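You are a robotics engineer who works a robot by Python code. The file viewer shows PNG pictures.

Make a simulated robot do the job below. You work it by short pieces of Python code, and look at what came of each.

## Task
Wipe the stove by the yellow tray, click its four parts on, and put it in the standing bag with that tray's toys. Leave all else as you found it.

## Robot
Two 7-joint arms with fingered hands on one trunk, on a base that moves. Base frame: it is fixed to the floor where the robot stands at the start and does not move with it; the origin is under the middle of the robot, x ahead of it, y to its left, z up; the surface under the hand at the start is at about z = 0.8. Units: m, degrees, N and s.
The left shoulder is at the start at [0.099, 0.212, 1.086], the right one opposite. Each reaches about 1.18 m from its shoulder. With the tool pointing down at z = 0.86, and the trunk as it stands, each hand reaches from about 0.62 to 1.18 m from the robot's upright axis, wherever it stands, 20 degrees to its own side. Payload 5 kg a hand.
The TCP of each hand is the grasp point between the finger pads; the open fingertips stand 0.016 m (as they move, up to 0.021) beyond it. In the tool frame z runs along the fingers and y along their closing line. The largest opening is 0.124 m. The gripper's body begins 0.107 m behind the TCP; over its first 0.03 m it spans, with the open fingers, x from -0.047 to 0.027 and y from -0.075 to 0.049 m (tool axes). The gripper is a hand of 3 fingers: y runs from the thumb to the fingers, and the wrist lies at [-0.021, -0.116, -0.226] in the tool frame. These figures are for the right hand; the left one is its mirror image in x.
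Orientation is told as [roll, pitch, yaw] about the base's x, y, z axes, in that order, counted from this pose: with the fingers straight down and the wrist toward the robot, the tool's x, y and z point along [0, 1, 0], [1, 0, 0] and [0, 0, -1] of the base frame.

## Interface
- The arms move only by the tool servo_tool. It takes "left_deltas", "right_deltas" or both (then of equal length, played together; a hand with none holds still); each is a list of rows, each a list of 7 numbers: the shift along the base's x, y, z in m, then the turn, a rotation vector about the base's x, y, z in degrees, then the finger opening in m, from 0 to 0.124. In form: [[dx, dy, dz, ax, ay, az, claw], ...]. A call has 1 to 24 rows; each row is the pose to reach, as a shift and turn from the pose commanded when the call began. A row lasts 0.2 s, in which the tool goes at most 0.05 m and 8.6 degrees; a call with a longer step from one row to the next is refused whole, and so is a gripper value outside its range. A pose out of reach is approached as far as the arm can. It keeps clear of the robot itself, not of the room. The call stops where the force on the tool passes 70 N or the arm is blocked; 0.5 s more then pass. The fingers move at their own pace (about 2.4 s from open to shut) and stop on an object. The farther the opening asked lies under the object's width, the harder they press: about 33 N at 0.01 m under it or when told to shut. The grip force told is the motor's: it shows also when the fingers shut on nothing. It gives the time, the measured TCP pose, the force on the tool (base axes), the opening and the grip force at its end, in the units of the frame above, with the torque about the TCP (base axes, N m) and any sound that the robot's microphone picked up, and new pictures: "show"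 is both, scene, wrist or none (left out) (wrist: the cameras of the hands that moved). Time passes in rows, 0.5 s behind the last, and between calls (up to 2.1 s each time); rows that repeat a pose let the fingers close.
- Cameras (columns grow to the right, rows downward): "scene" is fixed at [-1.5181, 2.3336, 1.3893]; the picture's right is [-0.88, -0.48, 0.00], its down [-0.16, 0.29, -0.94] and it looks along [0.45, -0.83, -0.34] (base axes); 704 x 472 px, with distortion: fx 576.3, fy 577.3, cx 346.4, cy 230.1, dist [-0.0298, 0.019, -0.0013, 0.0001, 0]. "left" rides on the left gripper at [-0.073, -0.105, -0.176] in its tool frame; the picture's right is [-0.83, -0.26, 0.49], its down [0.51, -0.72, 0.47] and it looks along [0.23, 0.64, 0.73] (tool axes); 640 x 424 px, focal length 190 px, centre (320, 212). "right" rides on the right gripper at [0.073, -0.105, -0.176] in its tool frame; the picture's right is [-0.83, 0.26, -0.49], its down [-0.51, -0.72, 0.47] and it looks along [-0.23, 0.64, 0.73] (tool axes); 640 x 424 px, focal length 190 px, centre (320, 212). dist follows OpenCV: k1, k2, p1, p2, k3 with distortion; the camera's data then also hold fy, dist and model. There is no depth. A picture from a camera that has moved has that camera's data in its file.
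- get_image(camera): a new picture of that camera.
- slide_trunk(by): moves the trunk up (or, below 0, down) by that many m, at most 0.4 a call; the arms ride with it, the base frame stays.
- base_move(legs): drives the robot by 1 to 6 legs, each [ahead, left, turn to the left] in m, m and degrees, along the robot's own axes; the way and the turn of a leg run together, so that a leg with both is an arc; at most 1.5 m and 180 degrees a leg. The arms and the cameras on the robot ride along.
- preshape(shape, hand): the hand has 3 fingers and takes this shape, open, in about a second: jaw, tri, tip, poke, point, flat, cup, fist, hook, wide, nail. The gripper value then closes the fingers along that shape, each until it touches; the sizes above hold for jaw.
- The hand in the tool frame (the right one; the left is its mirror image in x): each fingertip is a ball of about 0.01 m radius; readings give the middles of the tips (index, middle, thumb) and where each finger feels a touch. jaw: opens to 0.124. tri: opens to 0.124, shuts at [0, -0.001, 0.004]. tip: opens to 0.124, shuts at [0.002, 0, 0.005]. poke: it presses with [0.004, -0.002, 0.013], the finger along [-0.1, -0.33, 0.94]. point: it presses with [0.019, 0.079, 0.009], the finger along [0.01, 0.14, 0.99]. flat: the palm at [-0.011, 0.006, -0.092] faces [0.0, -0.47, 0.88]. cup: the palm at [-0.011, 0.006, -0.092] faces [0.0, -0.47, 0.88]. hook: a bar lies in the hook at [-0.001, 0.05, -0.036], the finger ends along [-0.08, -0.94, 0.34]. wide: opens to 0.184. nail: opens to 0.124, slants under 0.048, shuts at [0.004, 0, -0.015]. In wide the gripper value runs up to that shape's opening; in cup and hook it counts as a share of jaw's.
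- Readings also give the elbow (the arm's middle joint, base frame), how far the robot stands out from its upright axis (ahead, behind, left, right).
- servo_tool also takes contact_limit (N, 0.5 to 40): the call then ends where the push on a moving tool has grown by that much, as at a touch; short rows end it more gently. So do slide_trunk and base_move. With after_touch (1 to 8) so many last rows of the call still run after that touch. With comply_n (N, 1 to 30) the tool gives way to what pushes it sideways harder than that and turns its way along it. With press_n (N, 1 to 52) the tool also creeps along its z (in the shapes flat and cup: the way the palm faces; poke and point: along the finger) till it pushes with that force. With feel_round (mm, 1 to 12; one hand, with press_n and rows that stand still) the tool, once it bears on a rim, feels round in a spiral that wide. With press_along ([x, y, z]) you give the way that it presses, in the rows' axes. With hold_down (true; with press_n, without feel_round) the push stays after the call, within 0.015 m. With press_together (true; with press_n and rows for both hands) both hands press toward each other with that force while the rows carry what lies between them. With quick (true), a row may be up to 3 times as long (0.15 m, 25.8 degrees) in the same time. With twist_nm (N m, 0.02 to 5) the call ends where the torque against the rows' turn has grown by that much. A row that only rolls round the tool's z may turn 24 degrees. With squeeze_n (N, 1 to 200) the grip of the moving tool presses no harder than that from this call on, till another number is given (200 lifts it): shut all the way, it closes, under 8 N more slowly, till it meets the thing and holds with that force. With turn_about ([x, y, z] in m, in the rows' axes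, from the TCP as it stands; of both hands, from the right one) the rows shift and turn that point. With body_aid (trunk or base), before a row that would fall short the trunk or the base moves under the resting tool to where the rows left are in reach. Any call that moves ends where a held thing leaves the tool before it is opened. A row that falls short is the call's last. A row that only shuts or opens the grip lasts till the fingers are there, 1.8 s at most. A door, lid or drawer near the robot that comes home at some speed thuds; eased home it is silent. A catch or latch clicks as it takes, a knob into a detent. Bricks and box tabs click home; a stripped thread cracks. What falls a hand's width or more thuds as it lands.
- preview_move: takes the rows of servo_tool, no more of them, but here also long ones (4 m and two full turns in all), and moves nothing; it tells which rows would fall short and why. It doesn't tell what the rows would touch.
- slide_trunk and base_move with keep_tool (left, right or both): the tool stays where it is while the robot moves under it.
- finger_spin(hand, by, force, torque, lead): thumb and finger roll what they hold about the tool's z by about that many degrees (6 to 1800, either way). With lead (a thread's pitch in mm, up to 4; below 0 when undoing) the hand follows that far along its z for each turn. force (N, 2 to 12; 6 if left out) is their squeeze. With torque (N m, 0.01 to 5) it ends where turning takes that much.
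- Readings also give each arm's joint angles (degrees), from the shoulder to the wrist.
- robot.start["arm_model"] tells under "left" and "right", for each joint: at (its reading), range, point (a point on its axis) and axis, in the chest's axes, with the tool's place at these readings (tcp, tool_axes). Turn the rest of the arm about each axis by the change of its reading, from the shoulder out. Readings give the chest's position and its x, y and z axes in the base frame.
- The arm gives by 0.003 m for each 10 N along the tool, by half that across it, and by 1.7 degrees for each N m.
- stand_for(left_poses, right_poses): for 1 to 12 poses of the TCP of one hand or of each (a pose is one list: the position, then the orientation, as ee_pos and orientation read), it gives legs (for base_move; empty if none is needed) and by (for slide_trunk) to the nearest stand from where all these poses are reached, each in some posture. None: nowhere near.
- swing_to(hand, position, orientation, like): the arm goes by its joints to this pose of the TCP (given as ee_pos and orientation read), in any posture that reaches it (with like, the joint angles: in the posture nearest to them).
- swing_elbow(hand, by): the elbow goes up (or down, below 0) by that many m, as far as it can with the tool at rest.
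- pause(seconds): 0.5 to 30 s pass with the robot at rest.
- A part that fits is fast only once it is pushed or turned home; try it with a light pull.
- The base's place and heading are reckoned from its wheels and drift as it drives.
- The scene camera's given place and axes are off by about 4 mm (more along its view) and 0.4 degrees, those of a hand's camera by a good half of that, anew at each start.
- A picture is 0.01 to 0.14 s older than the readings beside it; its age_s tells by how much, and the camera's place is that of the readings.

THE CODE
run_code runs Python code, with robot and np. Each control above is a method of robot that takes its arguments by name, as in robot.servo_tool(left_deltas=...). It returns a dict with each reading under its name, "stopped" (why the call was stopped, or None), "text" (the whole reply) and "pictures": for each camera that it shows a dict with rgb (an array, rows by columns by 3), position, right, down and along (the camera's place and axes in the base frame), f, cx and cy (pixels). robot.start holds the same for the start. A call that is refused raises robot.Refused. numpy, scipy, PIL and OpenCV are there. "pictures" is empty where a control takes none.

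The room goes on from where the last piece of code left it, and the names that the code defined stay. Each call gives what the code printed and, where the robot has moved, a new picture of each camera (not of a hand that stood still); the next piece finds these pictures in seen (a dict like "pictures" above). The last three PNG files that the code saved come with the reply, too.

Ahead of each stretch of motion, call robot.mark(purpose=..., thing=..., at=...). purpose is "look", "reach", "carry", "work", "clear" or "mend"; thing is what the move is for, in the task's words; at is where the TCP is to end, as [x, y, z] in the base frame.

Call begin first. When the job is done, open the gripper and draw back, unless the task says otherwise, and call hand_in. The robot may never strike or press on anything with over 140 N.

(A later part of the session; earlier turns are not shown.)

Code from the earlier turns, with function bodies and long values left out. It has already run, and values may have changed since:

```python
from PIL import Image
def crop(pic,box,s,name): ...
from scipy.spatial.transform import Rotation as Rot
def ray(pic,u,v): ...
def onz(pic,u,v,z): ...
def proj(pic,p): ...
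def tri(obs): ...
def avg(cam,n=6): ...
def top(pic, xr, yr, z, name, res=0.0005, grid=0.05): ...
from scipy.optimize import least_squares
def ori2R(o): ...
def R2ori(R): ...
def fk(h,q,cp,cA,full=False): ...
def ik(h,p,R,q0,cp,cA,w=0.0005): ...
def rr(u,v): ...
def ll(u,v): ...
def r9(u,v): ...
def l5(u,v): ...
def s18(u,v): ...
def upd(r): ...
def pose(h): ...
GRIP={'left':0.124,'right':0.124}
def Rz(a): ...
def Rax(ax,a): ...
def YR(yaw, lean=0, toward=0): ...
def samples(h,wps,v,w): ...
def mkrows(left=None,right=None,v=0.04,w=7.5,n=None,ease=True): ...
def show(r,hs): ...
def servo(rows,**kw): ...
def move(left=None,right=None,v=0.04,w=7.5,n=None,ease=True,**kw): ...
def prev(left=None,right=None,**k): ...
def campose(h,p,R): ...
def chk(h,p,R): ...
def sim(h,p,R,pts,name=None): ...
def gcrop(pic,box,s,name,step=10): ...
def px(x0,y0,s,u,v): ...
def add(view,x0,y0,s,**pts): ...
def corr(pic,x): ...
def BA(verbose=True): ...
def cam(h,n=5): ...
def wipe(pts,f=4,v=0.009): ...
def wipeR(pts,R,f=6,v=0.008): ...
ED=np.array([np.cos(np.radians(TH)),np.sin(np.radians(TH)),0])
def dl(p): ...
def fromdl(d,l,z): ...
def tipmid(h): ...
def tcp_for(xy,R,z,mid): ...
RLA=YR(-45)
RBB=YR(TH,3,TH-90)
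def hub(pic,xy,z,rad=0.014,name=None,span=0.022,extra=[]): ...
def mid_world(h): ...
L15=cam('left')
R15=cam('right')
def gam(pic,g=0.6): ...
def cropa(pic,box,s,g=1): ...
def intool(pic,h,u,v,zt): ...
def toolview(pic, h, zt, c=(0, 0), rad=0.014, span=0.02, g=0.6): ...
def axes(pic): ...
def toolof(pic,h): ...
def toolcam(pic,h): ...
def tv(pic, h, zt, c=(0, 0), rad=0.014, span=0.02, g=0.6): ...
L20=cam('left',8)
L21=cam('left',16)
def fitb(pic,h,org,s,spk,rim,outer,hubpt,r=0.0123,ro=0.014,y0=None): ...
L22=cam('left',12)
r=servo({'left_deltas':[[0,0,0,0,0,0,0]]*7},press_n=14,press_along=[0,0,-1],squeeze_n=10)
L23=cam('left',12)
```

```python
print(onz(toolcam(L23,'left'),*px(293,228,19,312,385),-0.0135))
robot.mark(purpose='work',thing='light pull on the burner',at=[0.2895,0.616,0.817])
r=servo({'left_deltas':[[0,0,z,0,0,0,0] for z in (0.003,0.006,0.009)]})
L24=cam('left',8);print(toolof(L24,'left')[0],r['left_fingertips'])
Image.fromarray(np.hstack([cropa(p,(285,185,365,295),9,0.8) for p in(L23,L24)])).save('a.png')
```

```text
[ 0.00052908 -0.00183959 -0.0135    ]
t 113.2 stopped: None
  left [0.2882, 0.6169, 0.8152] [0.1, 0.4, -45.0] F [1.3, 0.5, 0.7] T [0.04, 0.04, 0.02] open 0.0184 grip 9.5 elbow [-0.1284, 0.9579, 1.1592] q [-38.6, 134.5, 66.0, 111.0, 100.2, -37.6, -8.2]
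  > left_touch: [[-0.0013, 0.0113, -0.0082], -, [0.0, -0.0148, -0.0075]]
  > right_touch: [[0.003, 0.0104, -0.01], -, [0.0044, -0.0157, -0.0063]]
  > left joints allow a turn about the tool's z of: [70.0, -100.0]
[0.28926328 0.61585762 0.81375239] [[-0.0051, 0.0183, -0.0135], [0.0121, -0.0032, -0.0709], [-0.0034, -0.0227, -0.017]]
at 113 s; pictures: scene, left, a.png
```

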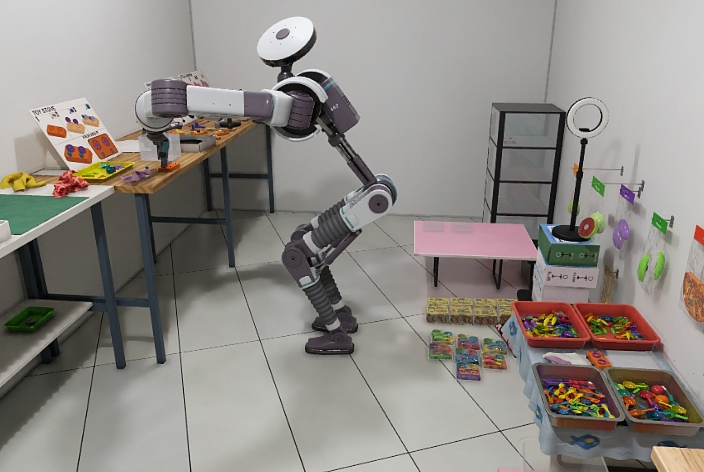

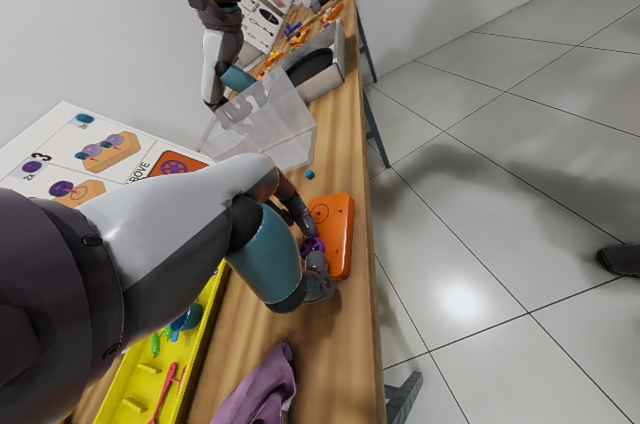

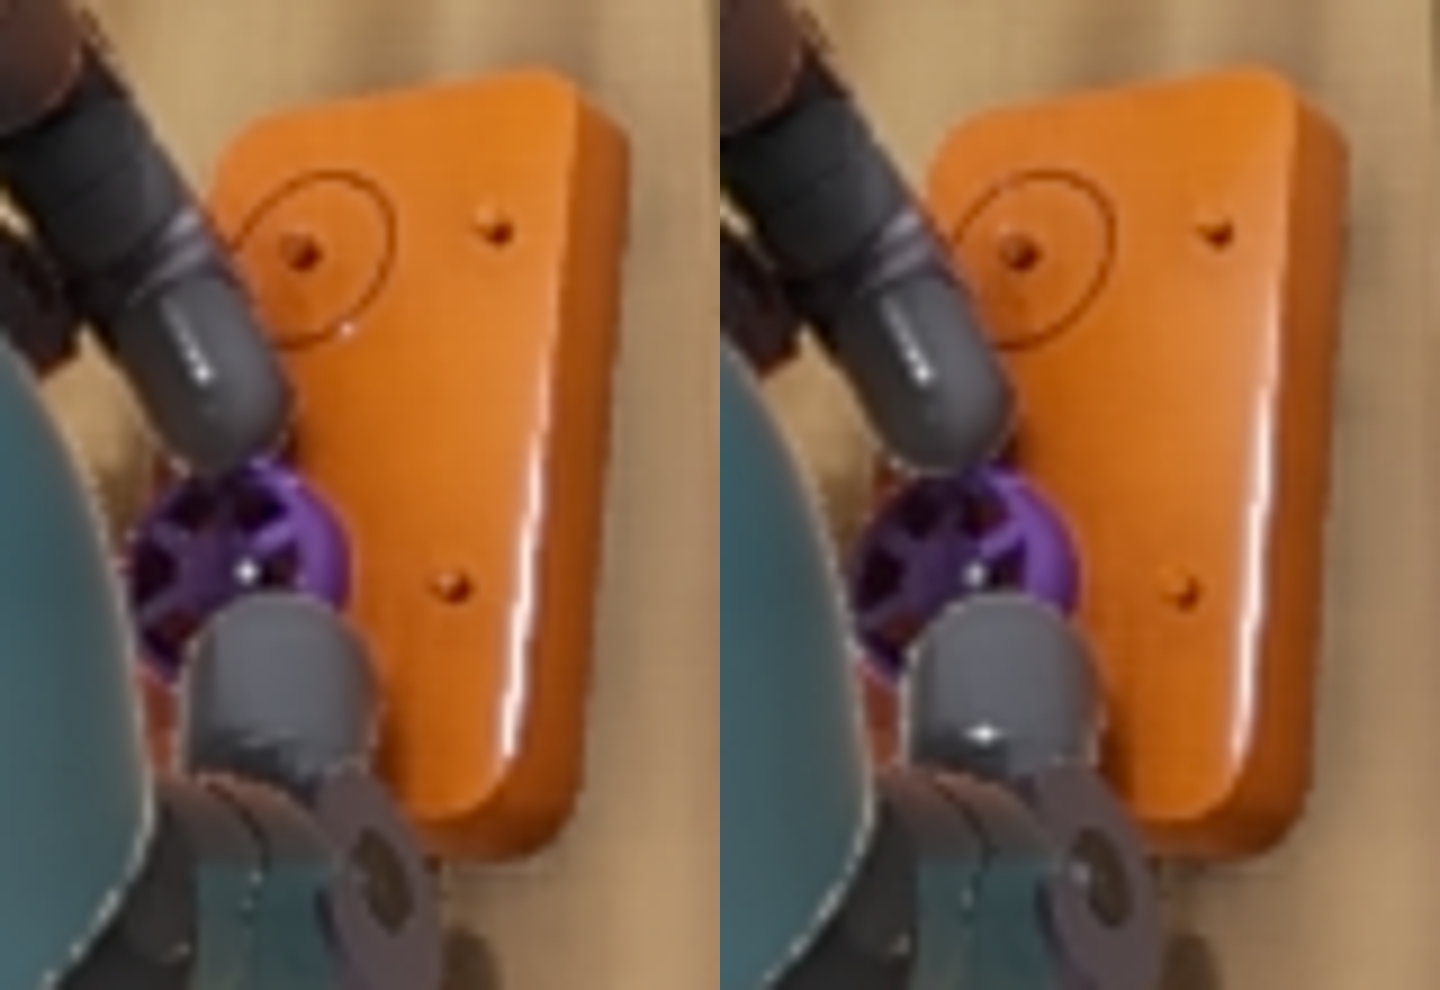

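```python
robot.mark(purpose='clear',thing='stove',at=[0.306,0.623,0.811])
s_=0.018*ED
r=servo({'left_deltas':[[s_[0]*a,s_[1]*a,z,0,0,0,0] for a,z in ((0.3,0.0005),(0.7,0.0005),(1,-0.002),(1,-0.0048))]+[[s_[0],s_[1],-0.0048,0,0,0,0.036]]*2})
print(r['left_fingertips'])
L25=cam('left',8)
top(L25,(0.25,0.35),(0.535,0.675),0.815,'c.png',res=0.000125,grid=0.01)
R25=cam('right',8)
Image.fromarray(np.hstack([cropa(p,(300,228,340,268),19,0.45) for p in(R15,R25)])).save('a.png')
```

```text
t 115.7 stopped: None
  left [0.3056, 0.6237, 0.8105] [0.1, 0.1, -45.0] F [-0.2, -0.8, 3.0] T [-0.1, -0.02, 0.03] open 0.0412 grip 0.1 elbow [-0.1191, 0.9536, 1.1502] q [-39.6, 135.7, 66.6, 108.0, 102.1, -37.5, -10.8]
  > left_mean force: [-0.05, 0.21, 2.02]
  > left_touch: [[-0.0076, 0.0268, -0.0056], -, -]
  > right_mean force: [-0.09, 0.15, -0.4]
  > right_touch: [[0.0035, 0.0114, -0.0103], -, [0.0037, -0.0157, -0.0059]]
  > left joints allow a turn about the tool's z of: [60.0, -90.0]
[[-0.0035, 0.0321, -0.015], [0.0133, -0.0037, -0.0568], [-0.0032, -0.0281, -0.0152]]
at 116 s; pictures: scene, left, c.png, a.png
```

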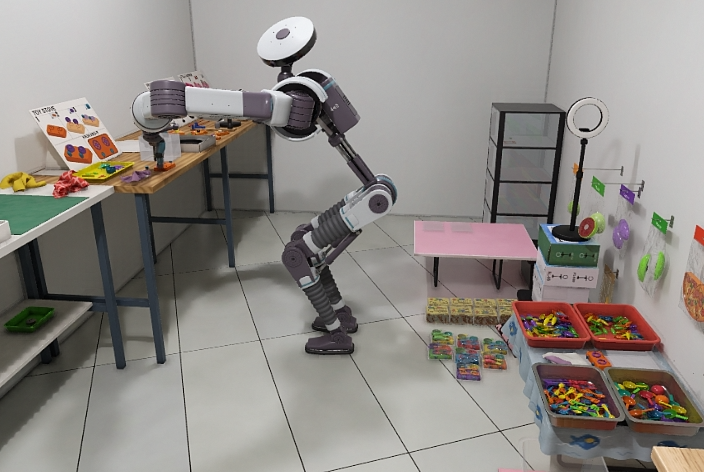

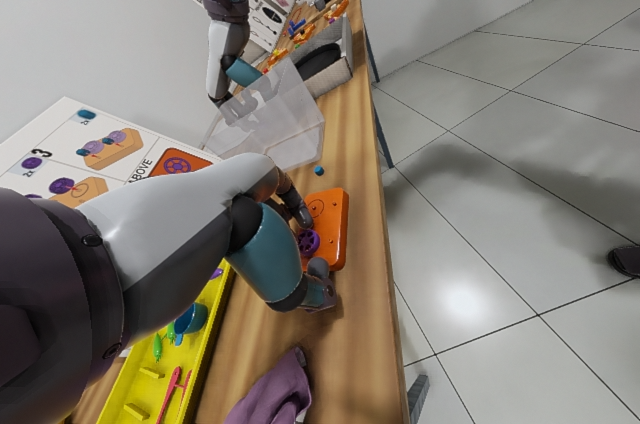

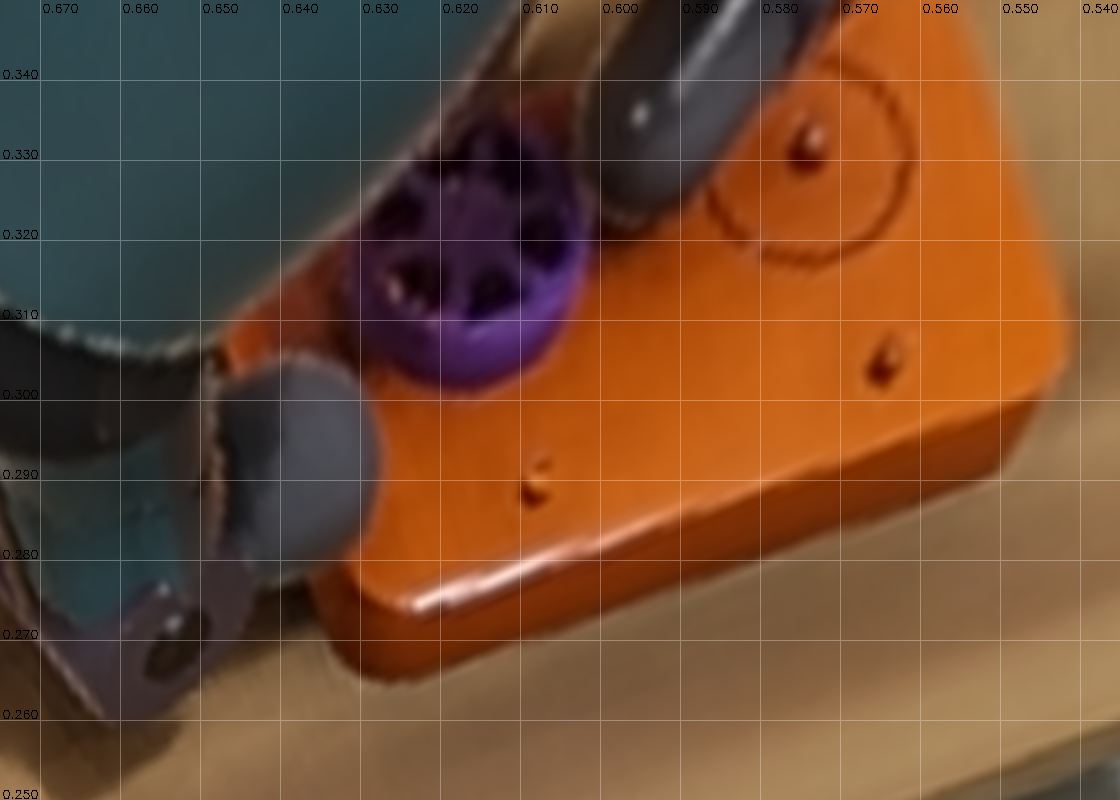

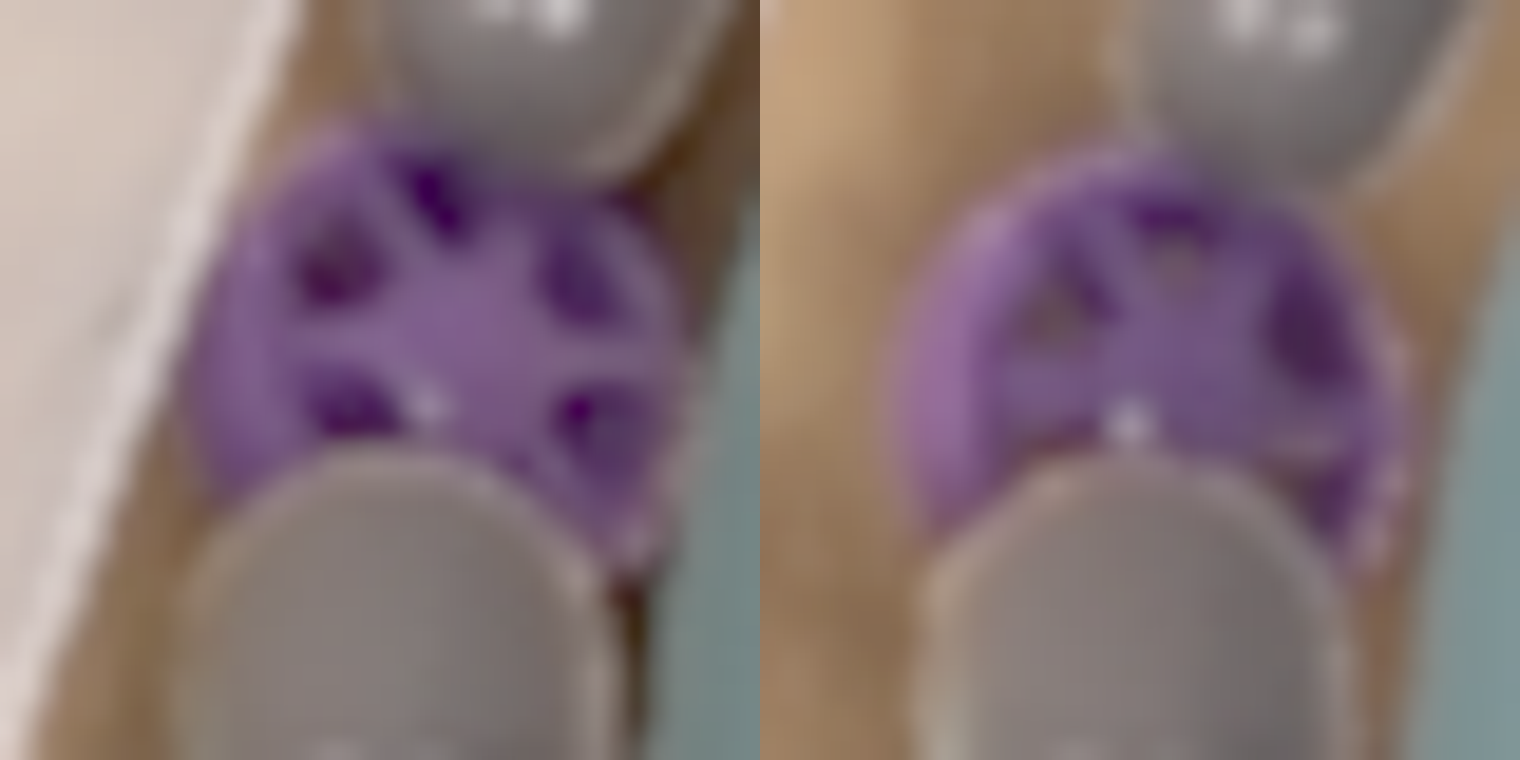

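```python
x=fitb(R15,'right',(300,228),19,{0:(365,160),1:(550,200),2:(665,365),-1:(270,345),3:(575,540)},[(300,230),(655,290)],[(690,330),(660,560)],(470,345),y0=-1.5)
x=fitb(R15,'right',(300,228),19,{0:(365,160),-1:(550,200),-2:(665,365),1:(270,345),3:(575,540)},[(300,230),(655,290)],[(690,330),(660,560)],(470,345),y0=-1.5)
x=fitb(R25,'right',(300,228),19,{0:(310,205),-1:(510,215),-2:(625,415),1:(215,385)},[(400,180),(590,300),(615,490),(240,280)],[(650,420),(620,560),(600,260)],(420,375),y0=-2.2)
x=fitb(R25,'right',(300,228),19,{0:(310,205),1:(510,215),2:(625,415),-1:(215,385)},[(400,180),(590,300),(615,490),(240,280)],[(650,420),(620,560),(600,260)],(420,375),y0=-2.2)
```

```text
top centre [  1.4  -1.5 -12.5] tilt [-4.2 -6.4] socket mouth [ 0.5 -0.9 -4.1] rms 0.46
top centre [  1.4  -1.5 -12.5] tilt [ 60.4 161. ] socket mouth [  2.5  -2.  -20.9] rms 0.46
top centre [ 1.9 -2.3 -7.3] tilt [101.8  58.8] socket mouth [  5.6  -8.9 -11.2] rms 0.25
top centre [ 1.8 -2.4 -7.8] tilt [-9.  -9.7] socket mouth [ 0.4 -1.   0.4] rms 0.28
at 116 s; pictures: none, as the robot has not moved
```

```python
GRIP['left']=0.036;GRIP['right']=0.0
RING_R=np.array([0.330,0.5742]);RRB=Rz(41.4)@RBB
pR=tcp_for(RING_R,RRB,0.832,[0.002,-0.002,-0.002])
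pl=pose('left')[0];pr=pose('right')[0]
robot.mark(purpose='carry',thing='second burner onto the stove',at=pR.tolist())
kw=dict(left=[(pl+[0,0,0.03],RLA,0.036),([0.325,0.69,0.87],YR(-50),0.03),([0.365,0.735,0.865],YR(-55),0.024),([0.365,0.735,0.865],YR(-55),0.024)],
 right=[(pr+[-0.002,-0.004,0.07],RBB),([0.545,0.405,0.945],Rz(4)@RBB),([0.45,0.475,0.955],Rz(20)@RBB),([0.35,0.555,0.945],Rz(38)@RBB),(pR+[0,0,0.065],RRB),(pR,RRB)],v=0.028,w=5)
rows=mkrows(**kw);n=len(rows['right_deltas']);print(n)
# the left hand is to be done early
lrows=mkrows(left=kw['left'],v=0.02,w=5)['left_deltas'];rows['left_deltas']=lrows+[lrows[-1]]*(n-len(lrows))
t=robot.preview_move(**rows)['text'];print(t)
if t.startswith('every'):
    r=servo(rows,squeeze_n=7)
    L26=cam('left',8);R26=cam('right',8)
    print(r['right_fingertips'])
    top(R26,(0.27,0.38),(0.52,0.66),0.815,'a.png',res=0.000125,grid=0.01)
    uv=proj(L26,[0.33,0.574,0.83]).astype(int);print(uv)
    gcrop(gam(L26,0.8),(uv[0]-50,uv[1]-45,uv[0]+50,uv[1]+55),10,'b.png')
```

```text
19
every row is in reach
left fingertips at the last pose, as now bent (base frame): [[0.381, 0.708, 0.879], [0.374, 0.746, 0.921], [0.346, 0.757, 0.88]]
right fingertips at the last pose, as now bent (base frame): [[0.337, 0.593, 0.846], [0.346, 0.564, 0.896], [0.321, 0.555, 0.847]]
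t 120.0 stopped: None
  left [0.3671, 0.7357, 0.8636] [0.1, -0.1, -54.7] F [-0.2, -0.1, 0.0] T [0.02, -0.01, 0.01] open 0.0254 grip 0.0 elbow [-0.1103, 0.9545, 1.1317] q [-44.2, 136.0, 77.0, 87.1, 122.2, -55.1, -44.7]
  right [0.3329, 0.5759, 0.8311] [3.1, -0.1, 64.2] F [-0.1, 0.7, -0.6] T [0.0, 0.04, 0.01] open 0.0185 grip 3.7 elbow [0.2767, 0.0315, 0.933] q [102.1, 38.0, -62.9, 112.3, 62.3, -72.8, 27.1]
  > right_touch: [[0.0029, 0.0107, -0.0099], -, [0.0038, -0.0161, -0.0065]]
  > left joints allow a turn about the tool's z of: [40.0, -130.0]
  > right joints allow a turn about the tool's z of: [140.0, -190.0]
[[0.0046, 0.0173, -0.0136], [-0.0135, -0.0042, -0.0663], [0.0024, -0.0219, -0.016]]
[376 153]
at 120 s; pictures: scene, right, left, a.png, b.png
```

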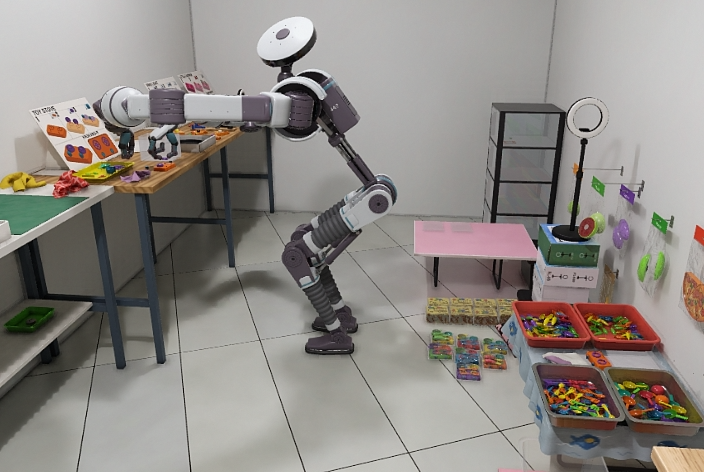

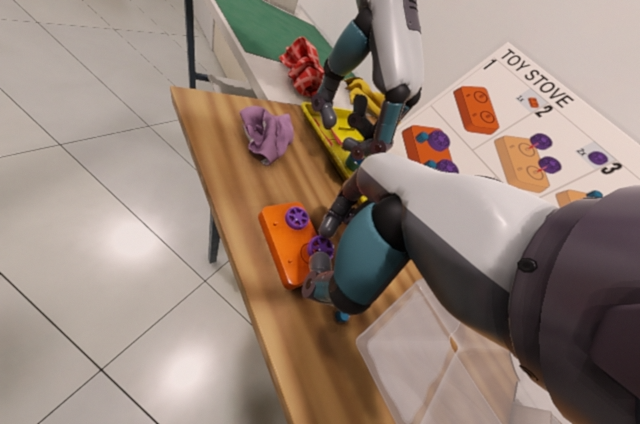

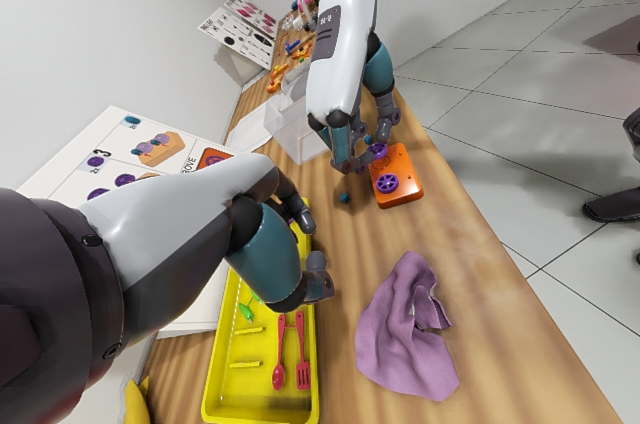

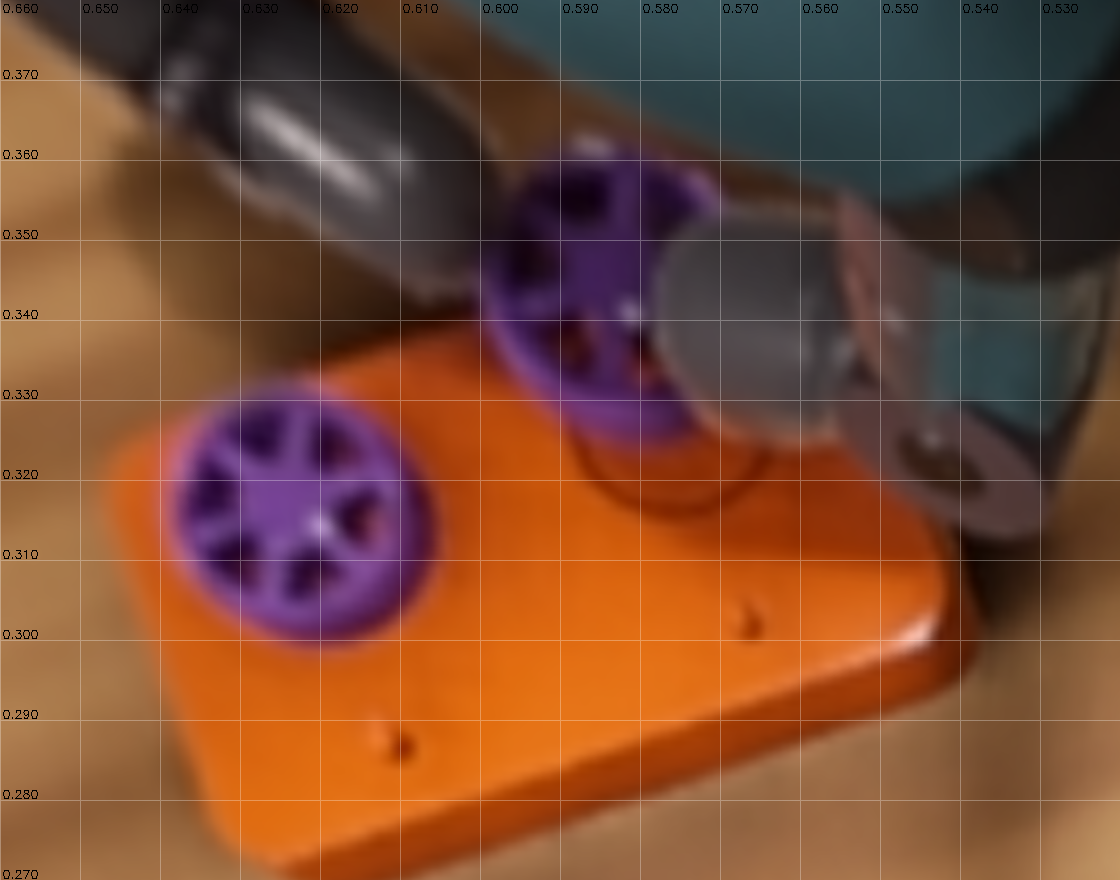

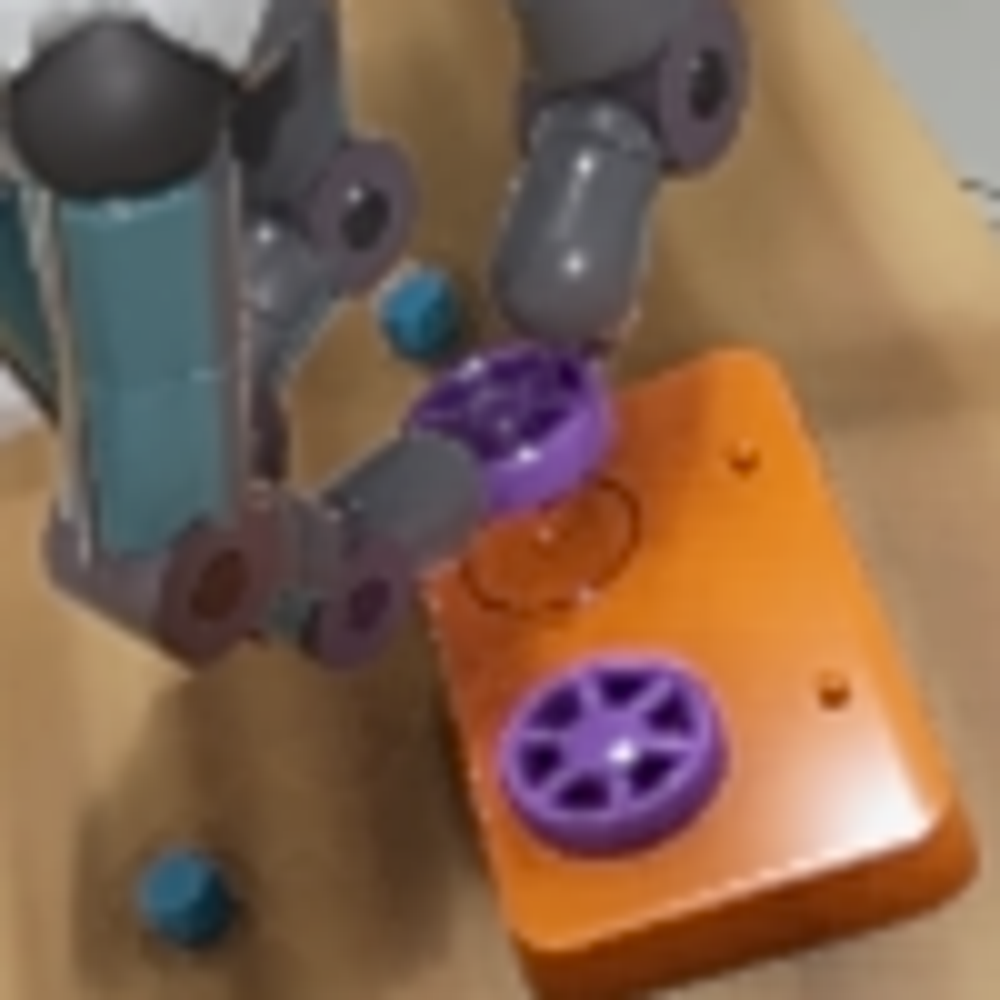

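```python
L26=cam('left',16);R26=cam('right',16)
Image.fromarray(cropa(L26,(360,135,410,195),18,0.65)).save('a.png')
Image.fromarray(cropa(R26,(275,200,340,275),14,0.55)).save('b.png')
```

```text
at 120 s; pictures: a.png, b.png
```

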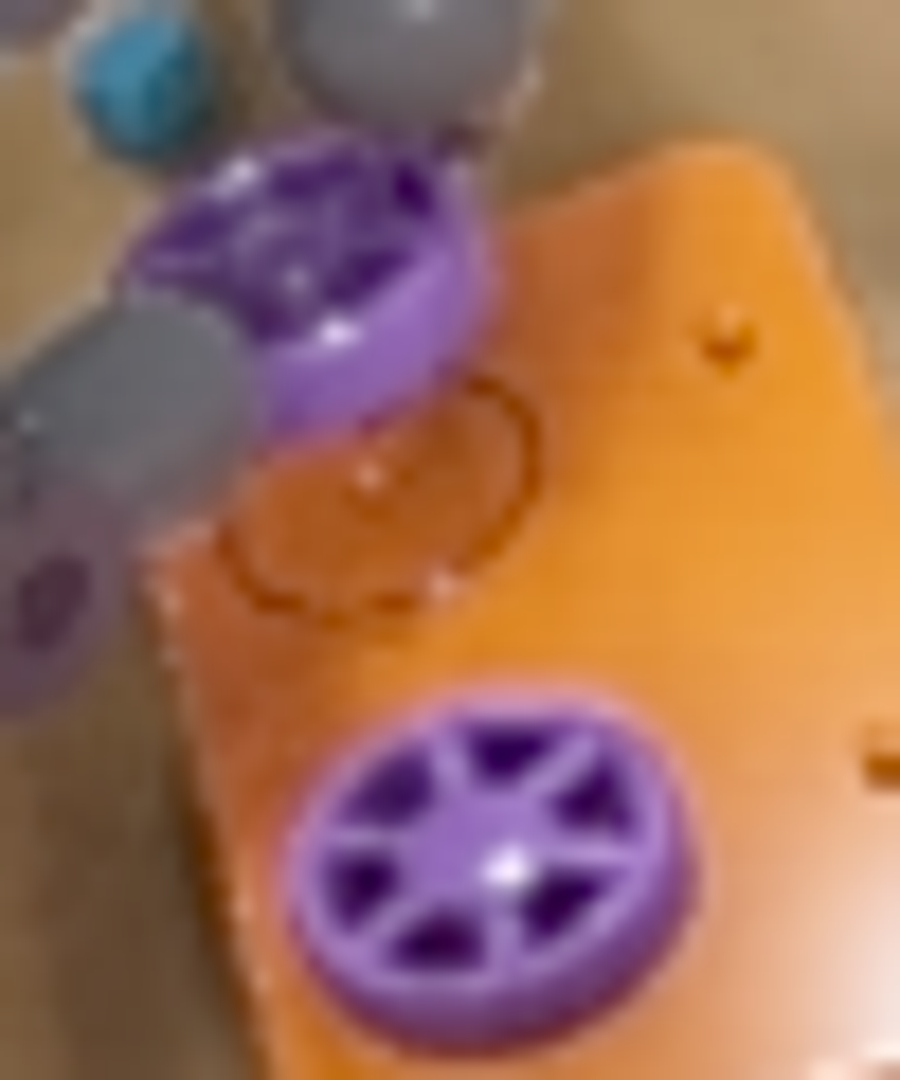

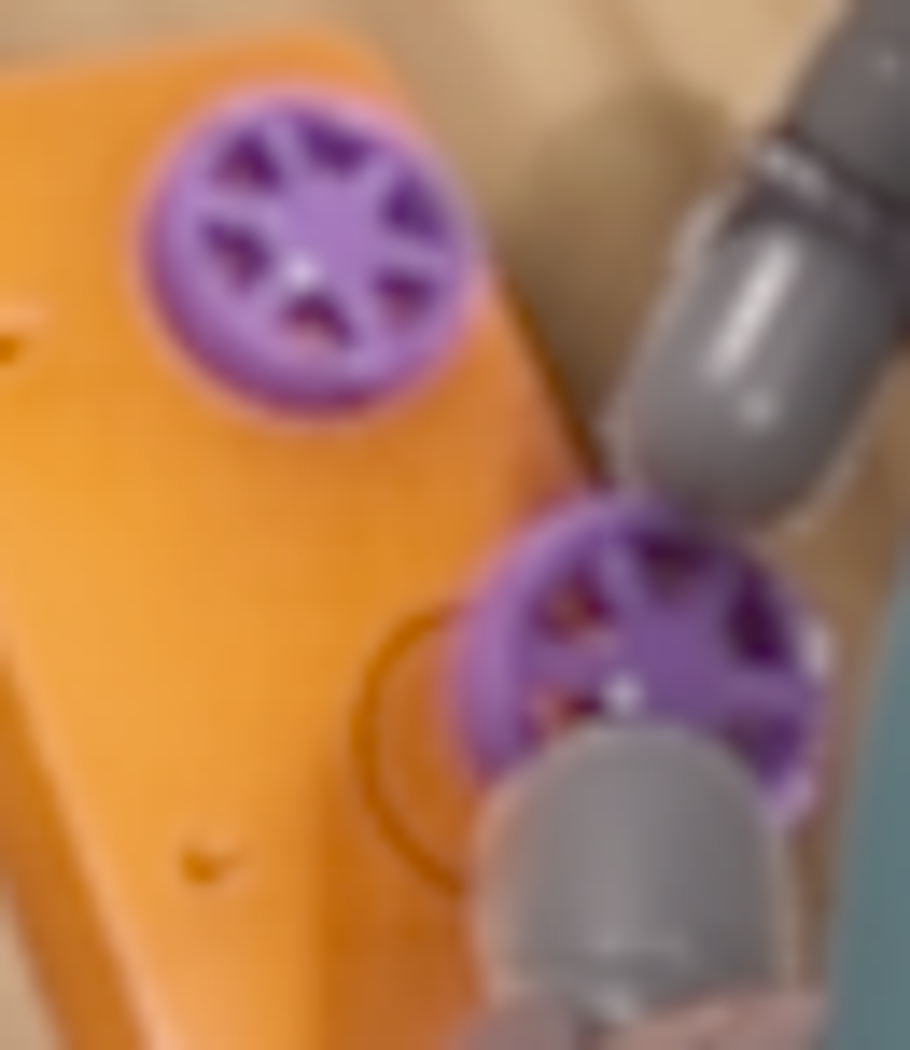

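```python
ANG=np.linspace(0,2*np.pi,90,endpoint=False)
def circ(c,R,r,dz=0): return c+np.stack([r*np.cos(ANG),r*np.sin(ANG),dz+0*ANG],-1)@R.T
def sdist(pts2d,P):
    from scipy.spatial import ConvexHull
    E=ConvexHull(pts2d).equations;return (P@E[:,:2].T+E[:,2]).max(1)
def stove_pts(s):
    R=Rz(np.degrees(s[2]));c=np.r_[s[:2],0.815]
    g=lambda a,b:c+R@np.array([a,b,0])
    return dict(ringR=g(0,0),ringL=g(0,0.0457),kR=g(-0.0282,0),kL=g(-0.0282,0.0457))
def joint(views,s0,b0,rad=0.014,H=0.0085,verbose=True):
    # views: list of (pic,origin,scale,dict of features)
    def f(x):
        S=stove_pts([x[0]*.001,x[1]*.001,np.radians(x[2])]);b=x[3:6]*.001;Rb=Rot.from_rotvec(np.radians([x[6],x[7],0])).as_matrix();res=[];I=np.eye(3)
        for i,(pic,org,s,Fe) in enumerate(views):
            o=x[8+3*i:11+3*i];c=dict(pic);c['position']=pic['position']+o*.001;res+=list(o/1.5*0.3)
            for k,v in Fe.items():
                P=np.array([px(org[0],org[1],s,*uv) for uv in np.atleast_2d(v)])
                if k in('ringR','ringL'): res+=list(sdist(proj(c,circ(S[k],I,0.013)),P))
                elif k in('kR','kL'): res+=list(proj(c,S[k]+[0,0,0.001])-P[0])
                elif k in('hubL','hubR'): res+=list(proj(c,S['ring'+k[-1]]+[0,0,0.0085])-P[0])
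                elif k in('silL','silR'): res+=list(sdist(proj(c,np.r_[circ(S['ring'+k[-1]],I,0.014,0.008),circ(S['ring'+k[-1]],I,0.014,0.0005)]),P))
                elif k=='hub': res+=list(proj(c,b+Rb@[0,0,H])-P[0])
                elif k=='sil': res+=list(sdist(proj(c,np.r_[circ(b,Rb,rad,H-0.0005),circ(b,Rb,rad,0.0005)]),P))
                elif k=='rim': res+=list(sdist(proj(c,circ(b,Rb,rad-0.0014,H)),P))
        res+=[x[6]/40,x[7]/40]
        return np.array(res)
    s=least_squares(f,np.r_[np.array(s0[:2])*1000,s0[2],np.array(b0)*1000,0,0,np.zeros(3*len(views))],loss='soft_l1',f_scale=0.5,diff_step=None)
    x=s.x;S=stove_pts([x[0]*.001,x[1]*.001,np.radians(x[2])])
    cov=np.linalg.inv(s.jac.T@s.jac)*0.35**2
    print('stove',x[:3].round(1),'part bottom centre',x[3:6].round(1),'tilt',x[6:8].round(1),'+-',np.sqrt(np.diag(cov))[6:8].round(1),'cam offs',x[8:].round(1),'rms',np.sqrt(np.mean(s.fun**2)).round(2))
    for k in S: print('  to',k,(S[k]*1000-x[3:6]).round(1))
    return x,S
VL=(L26,(360,135),18,dict(ringR=[(480,385),(525,415),(535,470),(505,535),(400,603),(280,607),(228,545)],kR=(730,342),hubL=(478,835),
  silL=[(288,870),(330,785),(410,720),(520,692),(620,705),(670,760),(700,875),(660,965),(570,1030),(460,1055),(370,1025)],
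  hub=(292,245),sil=[(120,275),(165,200),(235,160),(330,130),(440,145),(492,285),(455,360),(380,415),(290,445)],rim=[(452,215),(410,285),(335,333)]))
VR=(R26,(275,200),14,dict(ringR=[(440,610),(385,645),(360,720),(378,810),(440,880)],kR=(208,860),hubL=(320,235),
  silL=[(200,115),(290,90),(390,115),(455,200),(472,285),(140,250),(175,340),(250,400),(330,415),(400,385)],
  hub=(660,665),sil=[(630,493),(805,615),(827,700),(800,815),(452,690),(480,590),(540,525)],rim=[(525,600),(505,680),(570,540)]))
x,S=joint([VL,VR],[0.329,0.575,19],[0.33,0.574,0.831])
print(toolof(R26,'right')[0])
```

```text
stove [327.6 575.3  19.6] part bottom centre [328.8 573.  832.7] tilt [ 5.7 -2.9] +- [1.4 1.5] cam offs [-0.3 -0.3  1.1  0.3  0.3 -3. ] rms 0.23
  to ringR [ -1.3   2.3 -17.7]
  to ringL [-16.6  45.3 -17.7]
  to kR [-27.8  -7.2 -17.7]
  to kL [-43.2  35.8 -17.7]
[0.3336512  0.57499488 0.8300966 ]
at 120 s; pictures: none, as the robot has not moved
```

```python
robot.mark(purpose='work',thing='click the second burner on',at=[0.3315,0.578,0.812])
ta=(x[3:6]*.001-toolof(R26,'right')[0]-x[11:14]*.001);print(ta)
r=servo({'right_deltas':[[-0.0013*a,0.0023*a,-0.0105*s,-4.5*a,2.3*a,0,0] for a,s in ((0.4,0.3),(0.8,0.65),(1,0.9),(1,1))]},turn_about=ta.tolist())
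L27=cam('left',12);R27=cam('right',12)
Image.fromarray(cropa(L27,(360,135,410,195),18,0.65)).save('a.png')
Image.fromarray(cropa(R27,(275,190,340,275),12,0.55)).save('b.png')
```

```text
[-0.00516026 -0.00231338  0.0055916 ]
t 121.2 stopped: None
  right [0.3327, 0.5772, 0.8183] [3.2, 4.5, 64.2] F [-0.1, 0.8, 0.3] T [0.02, 0.01, 0.03] open 0.0185 grip 4.2 elbow [0.2847, 0.0487, 0.9364] q [103.9, 36.3, -64.9, 109.7, 64.5, -75.8, 26.8]
  > right_touch: [[0.003, 0.0116, -0.0106], -, [0.0043, -0.0163, -0.0056]]
  > right joints allow a turn about the tool's z of: [160.0, -160.0]
at 121 s; pictures: scene, right, a.png, b.png
```

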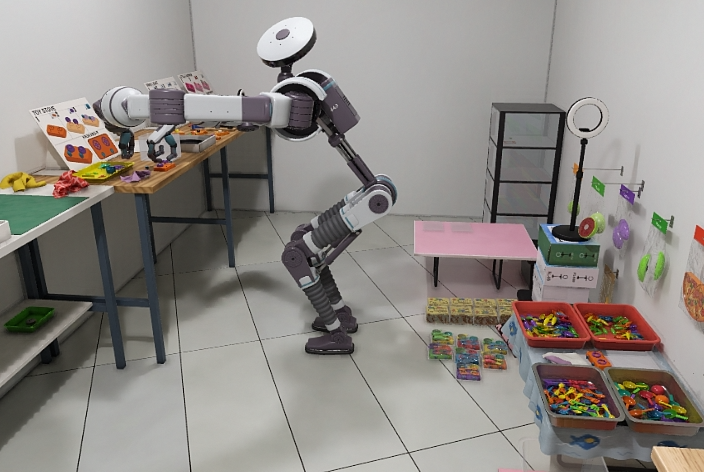

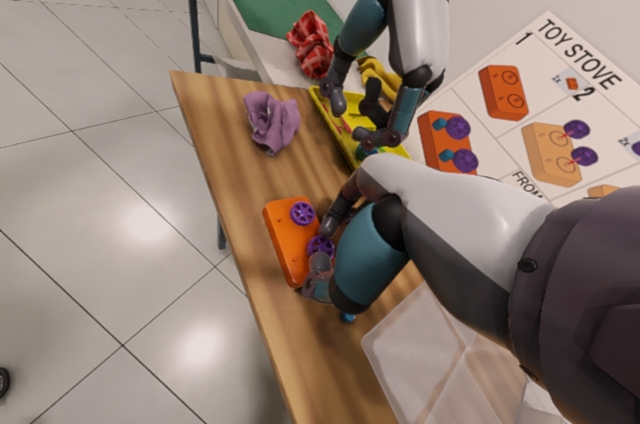

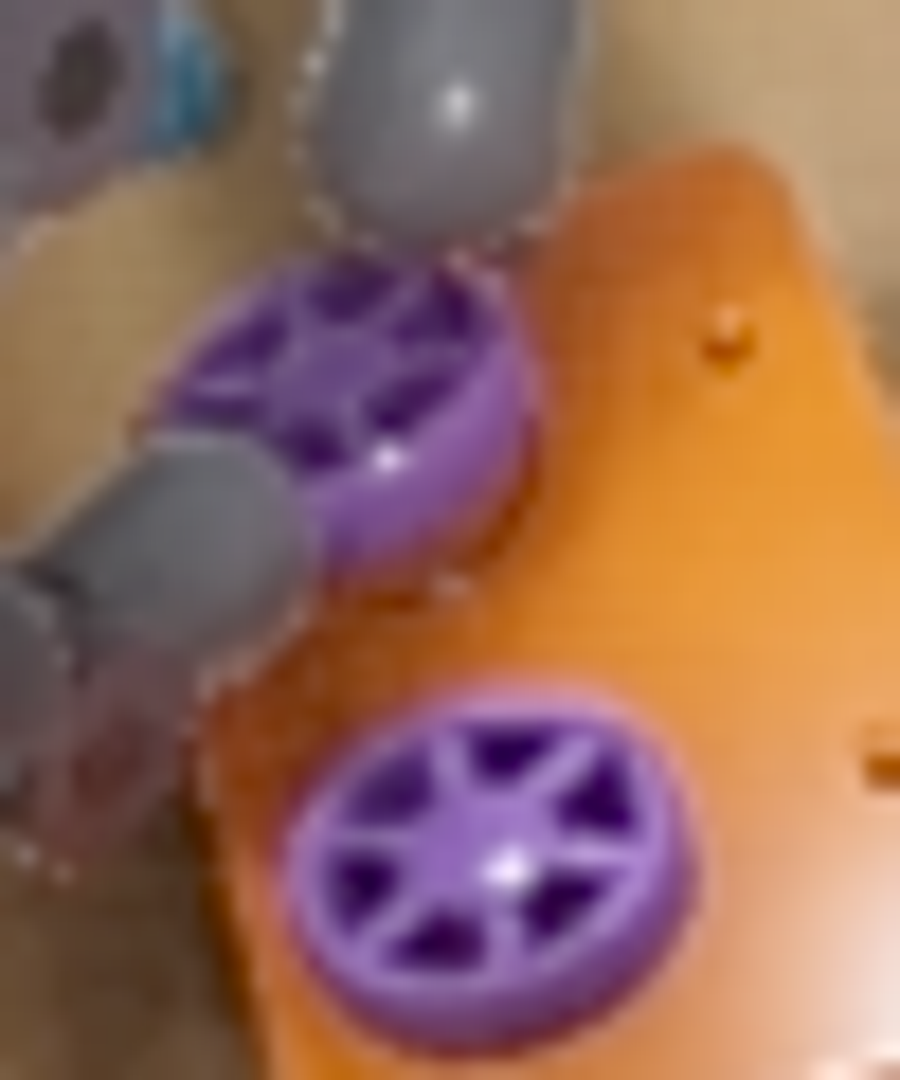

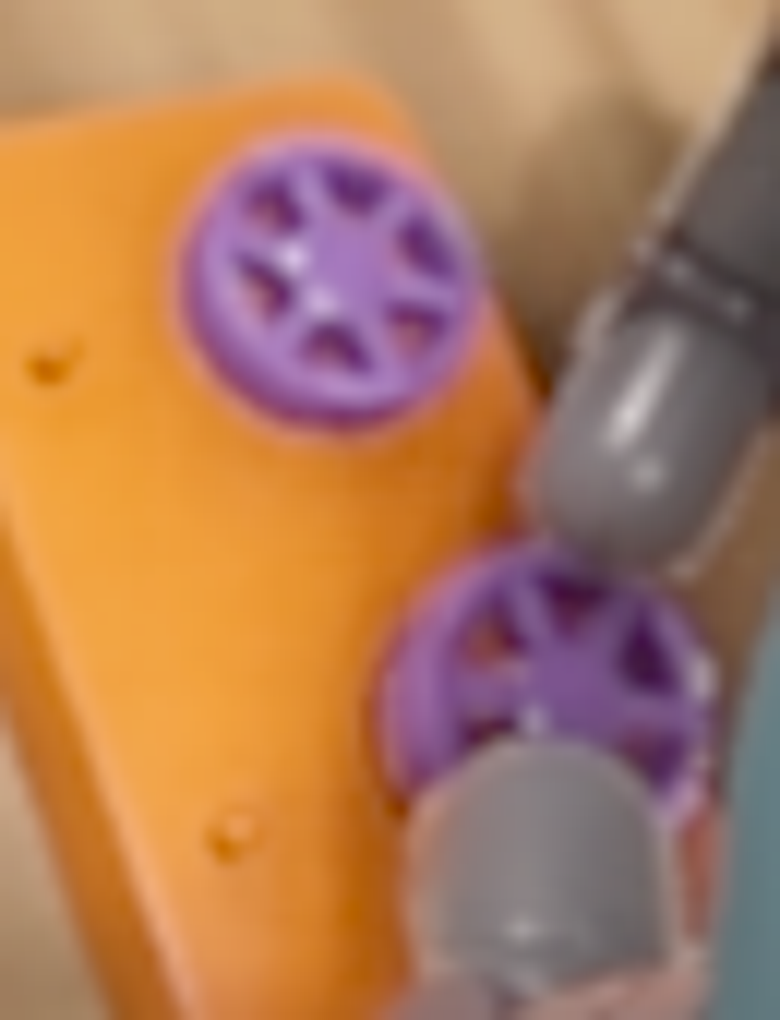

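```python
VL2=(L27,(360,135),18,dict(VL[3],hub=(338,372),sil=[(160,405),(205,335),(290,268),(370,252),(490,278),(540,410),(510,480),(430,545),(345,575)],rim=[(505,345),(465,405),(388,457)]))
m=lambda L:[(u*12/14,v*12/14+120) for u,v in L]
VR2=(R27,(275,190),12,dict(kR=(233,838),kL=(50,362),hubL=(338,268),
  silL=[(225,160),(310,130),(400,152),(460,215),(482,300),(180,280),(212,365),(280,420),(345,432),(410,405)],
  hub=(567,692),sil=[(540,540),(690,645),(712,720),(690,815),(380,710),(405,620),(460,565)],rim=[(448,635),(432,700),(490,580)]))
x,S=joint([VL2,VR2],[0.328,0.575,19.6],[0.328,0.575,0.822])
```

```text
stove [327.9 575.2  19.6] part bottom centre [327.9 575.4 820.7] tilt [ 3.2 -1.7] +- [1.8 1.6] cam offs [ 0.2 -0.8  0.5 -0.2  0.8 -5.6] rms 0.31
  to ringR [ 0.  -0.1 -5.7]
  to ringL [-15.3  43.   -5.7]
  to kR [-26.5  -9.5  -5.7]
  to kL [-41.8  33.5  -5.7]
at 121 s; pictures: none, as the robot has not moved
```

```python
r=servo({'right_deltas':[[0,0,0,0,0,0,0]]*6},press_n=4,press_along=[0,0,-1])
L28=cam('left',8);R28=cam('right',8)
Image.fromarray(cropa(L28,(360,135,410,195),18,0.65)).save('a.png')
Image.fromarray(cropa(R28,(275,190,340,275),12,0.55)).save('b.png')
```

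```text
t 122.9 stopped: None
  right [0.3322, 0.5783, 0.8127] [3.2, 4.5, 64.3] F [-0.3, -1.6, 2.6] T [-0.01, 0.0, -0.02] open 0.0188 grip 7.1 elbow [0.2854, 0.0483, 0.9354] q [103.4, 36.3, -65.1, 109.6, 64.0, -75.4, 26.7]
  > left_mean force: [-0.18, 0.04, 0.04]
  > right_mean force: [-0.02, -0.27, 1.32]
  > right_touch: [[0.0022, 0.0126, -0.0107], -, [0.0044, -0.0149, -0.009]]
  > right joints allow a turn about the tool's z of: [150.0, -160.0]
  > heard: snap
at 123 s; pictures: scene, right, a.png, b.png
```

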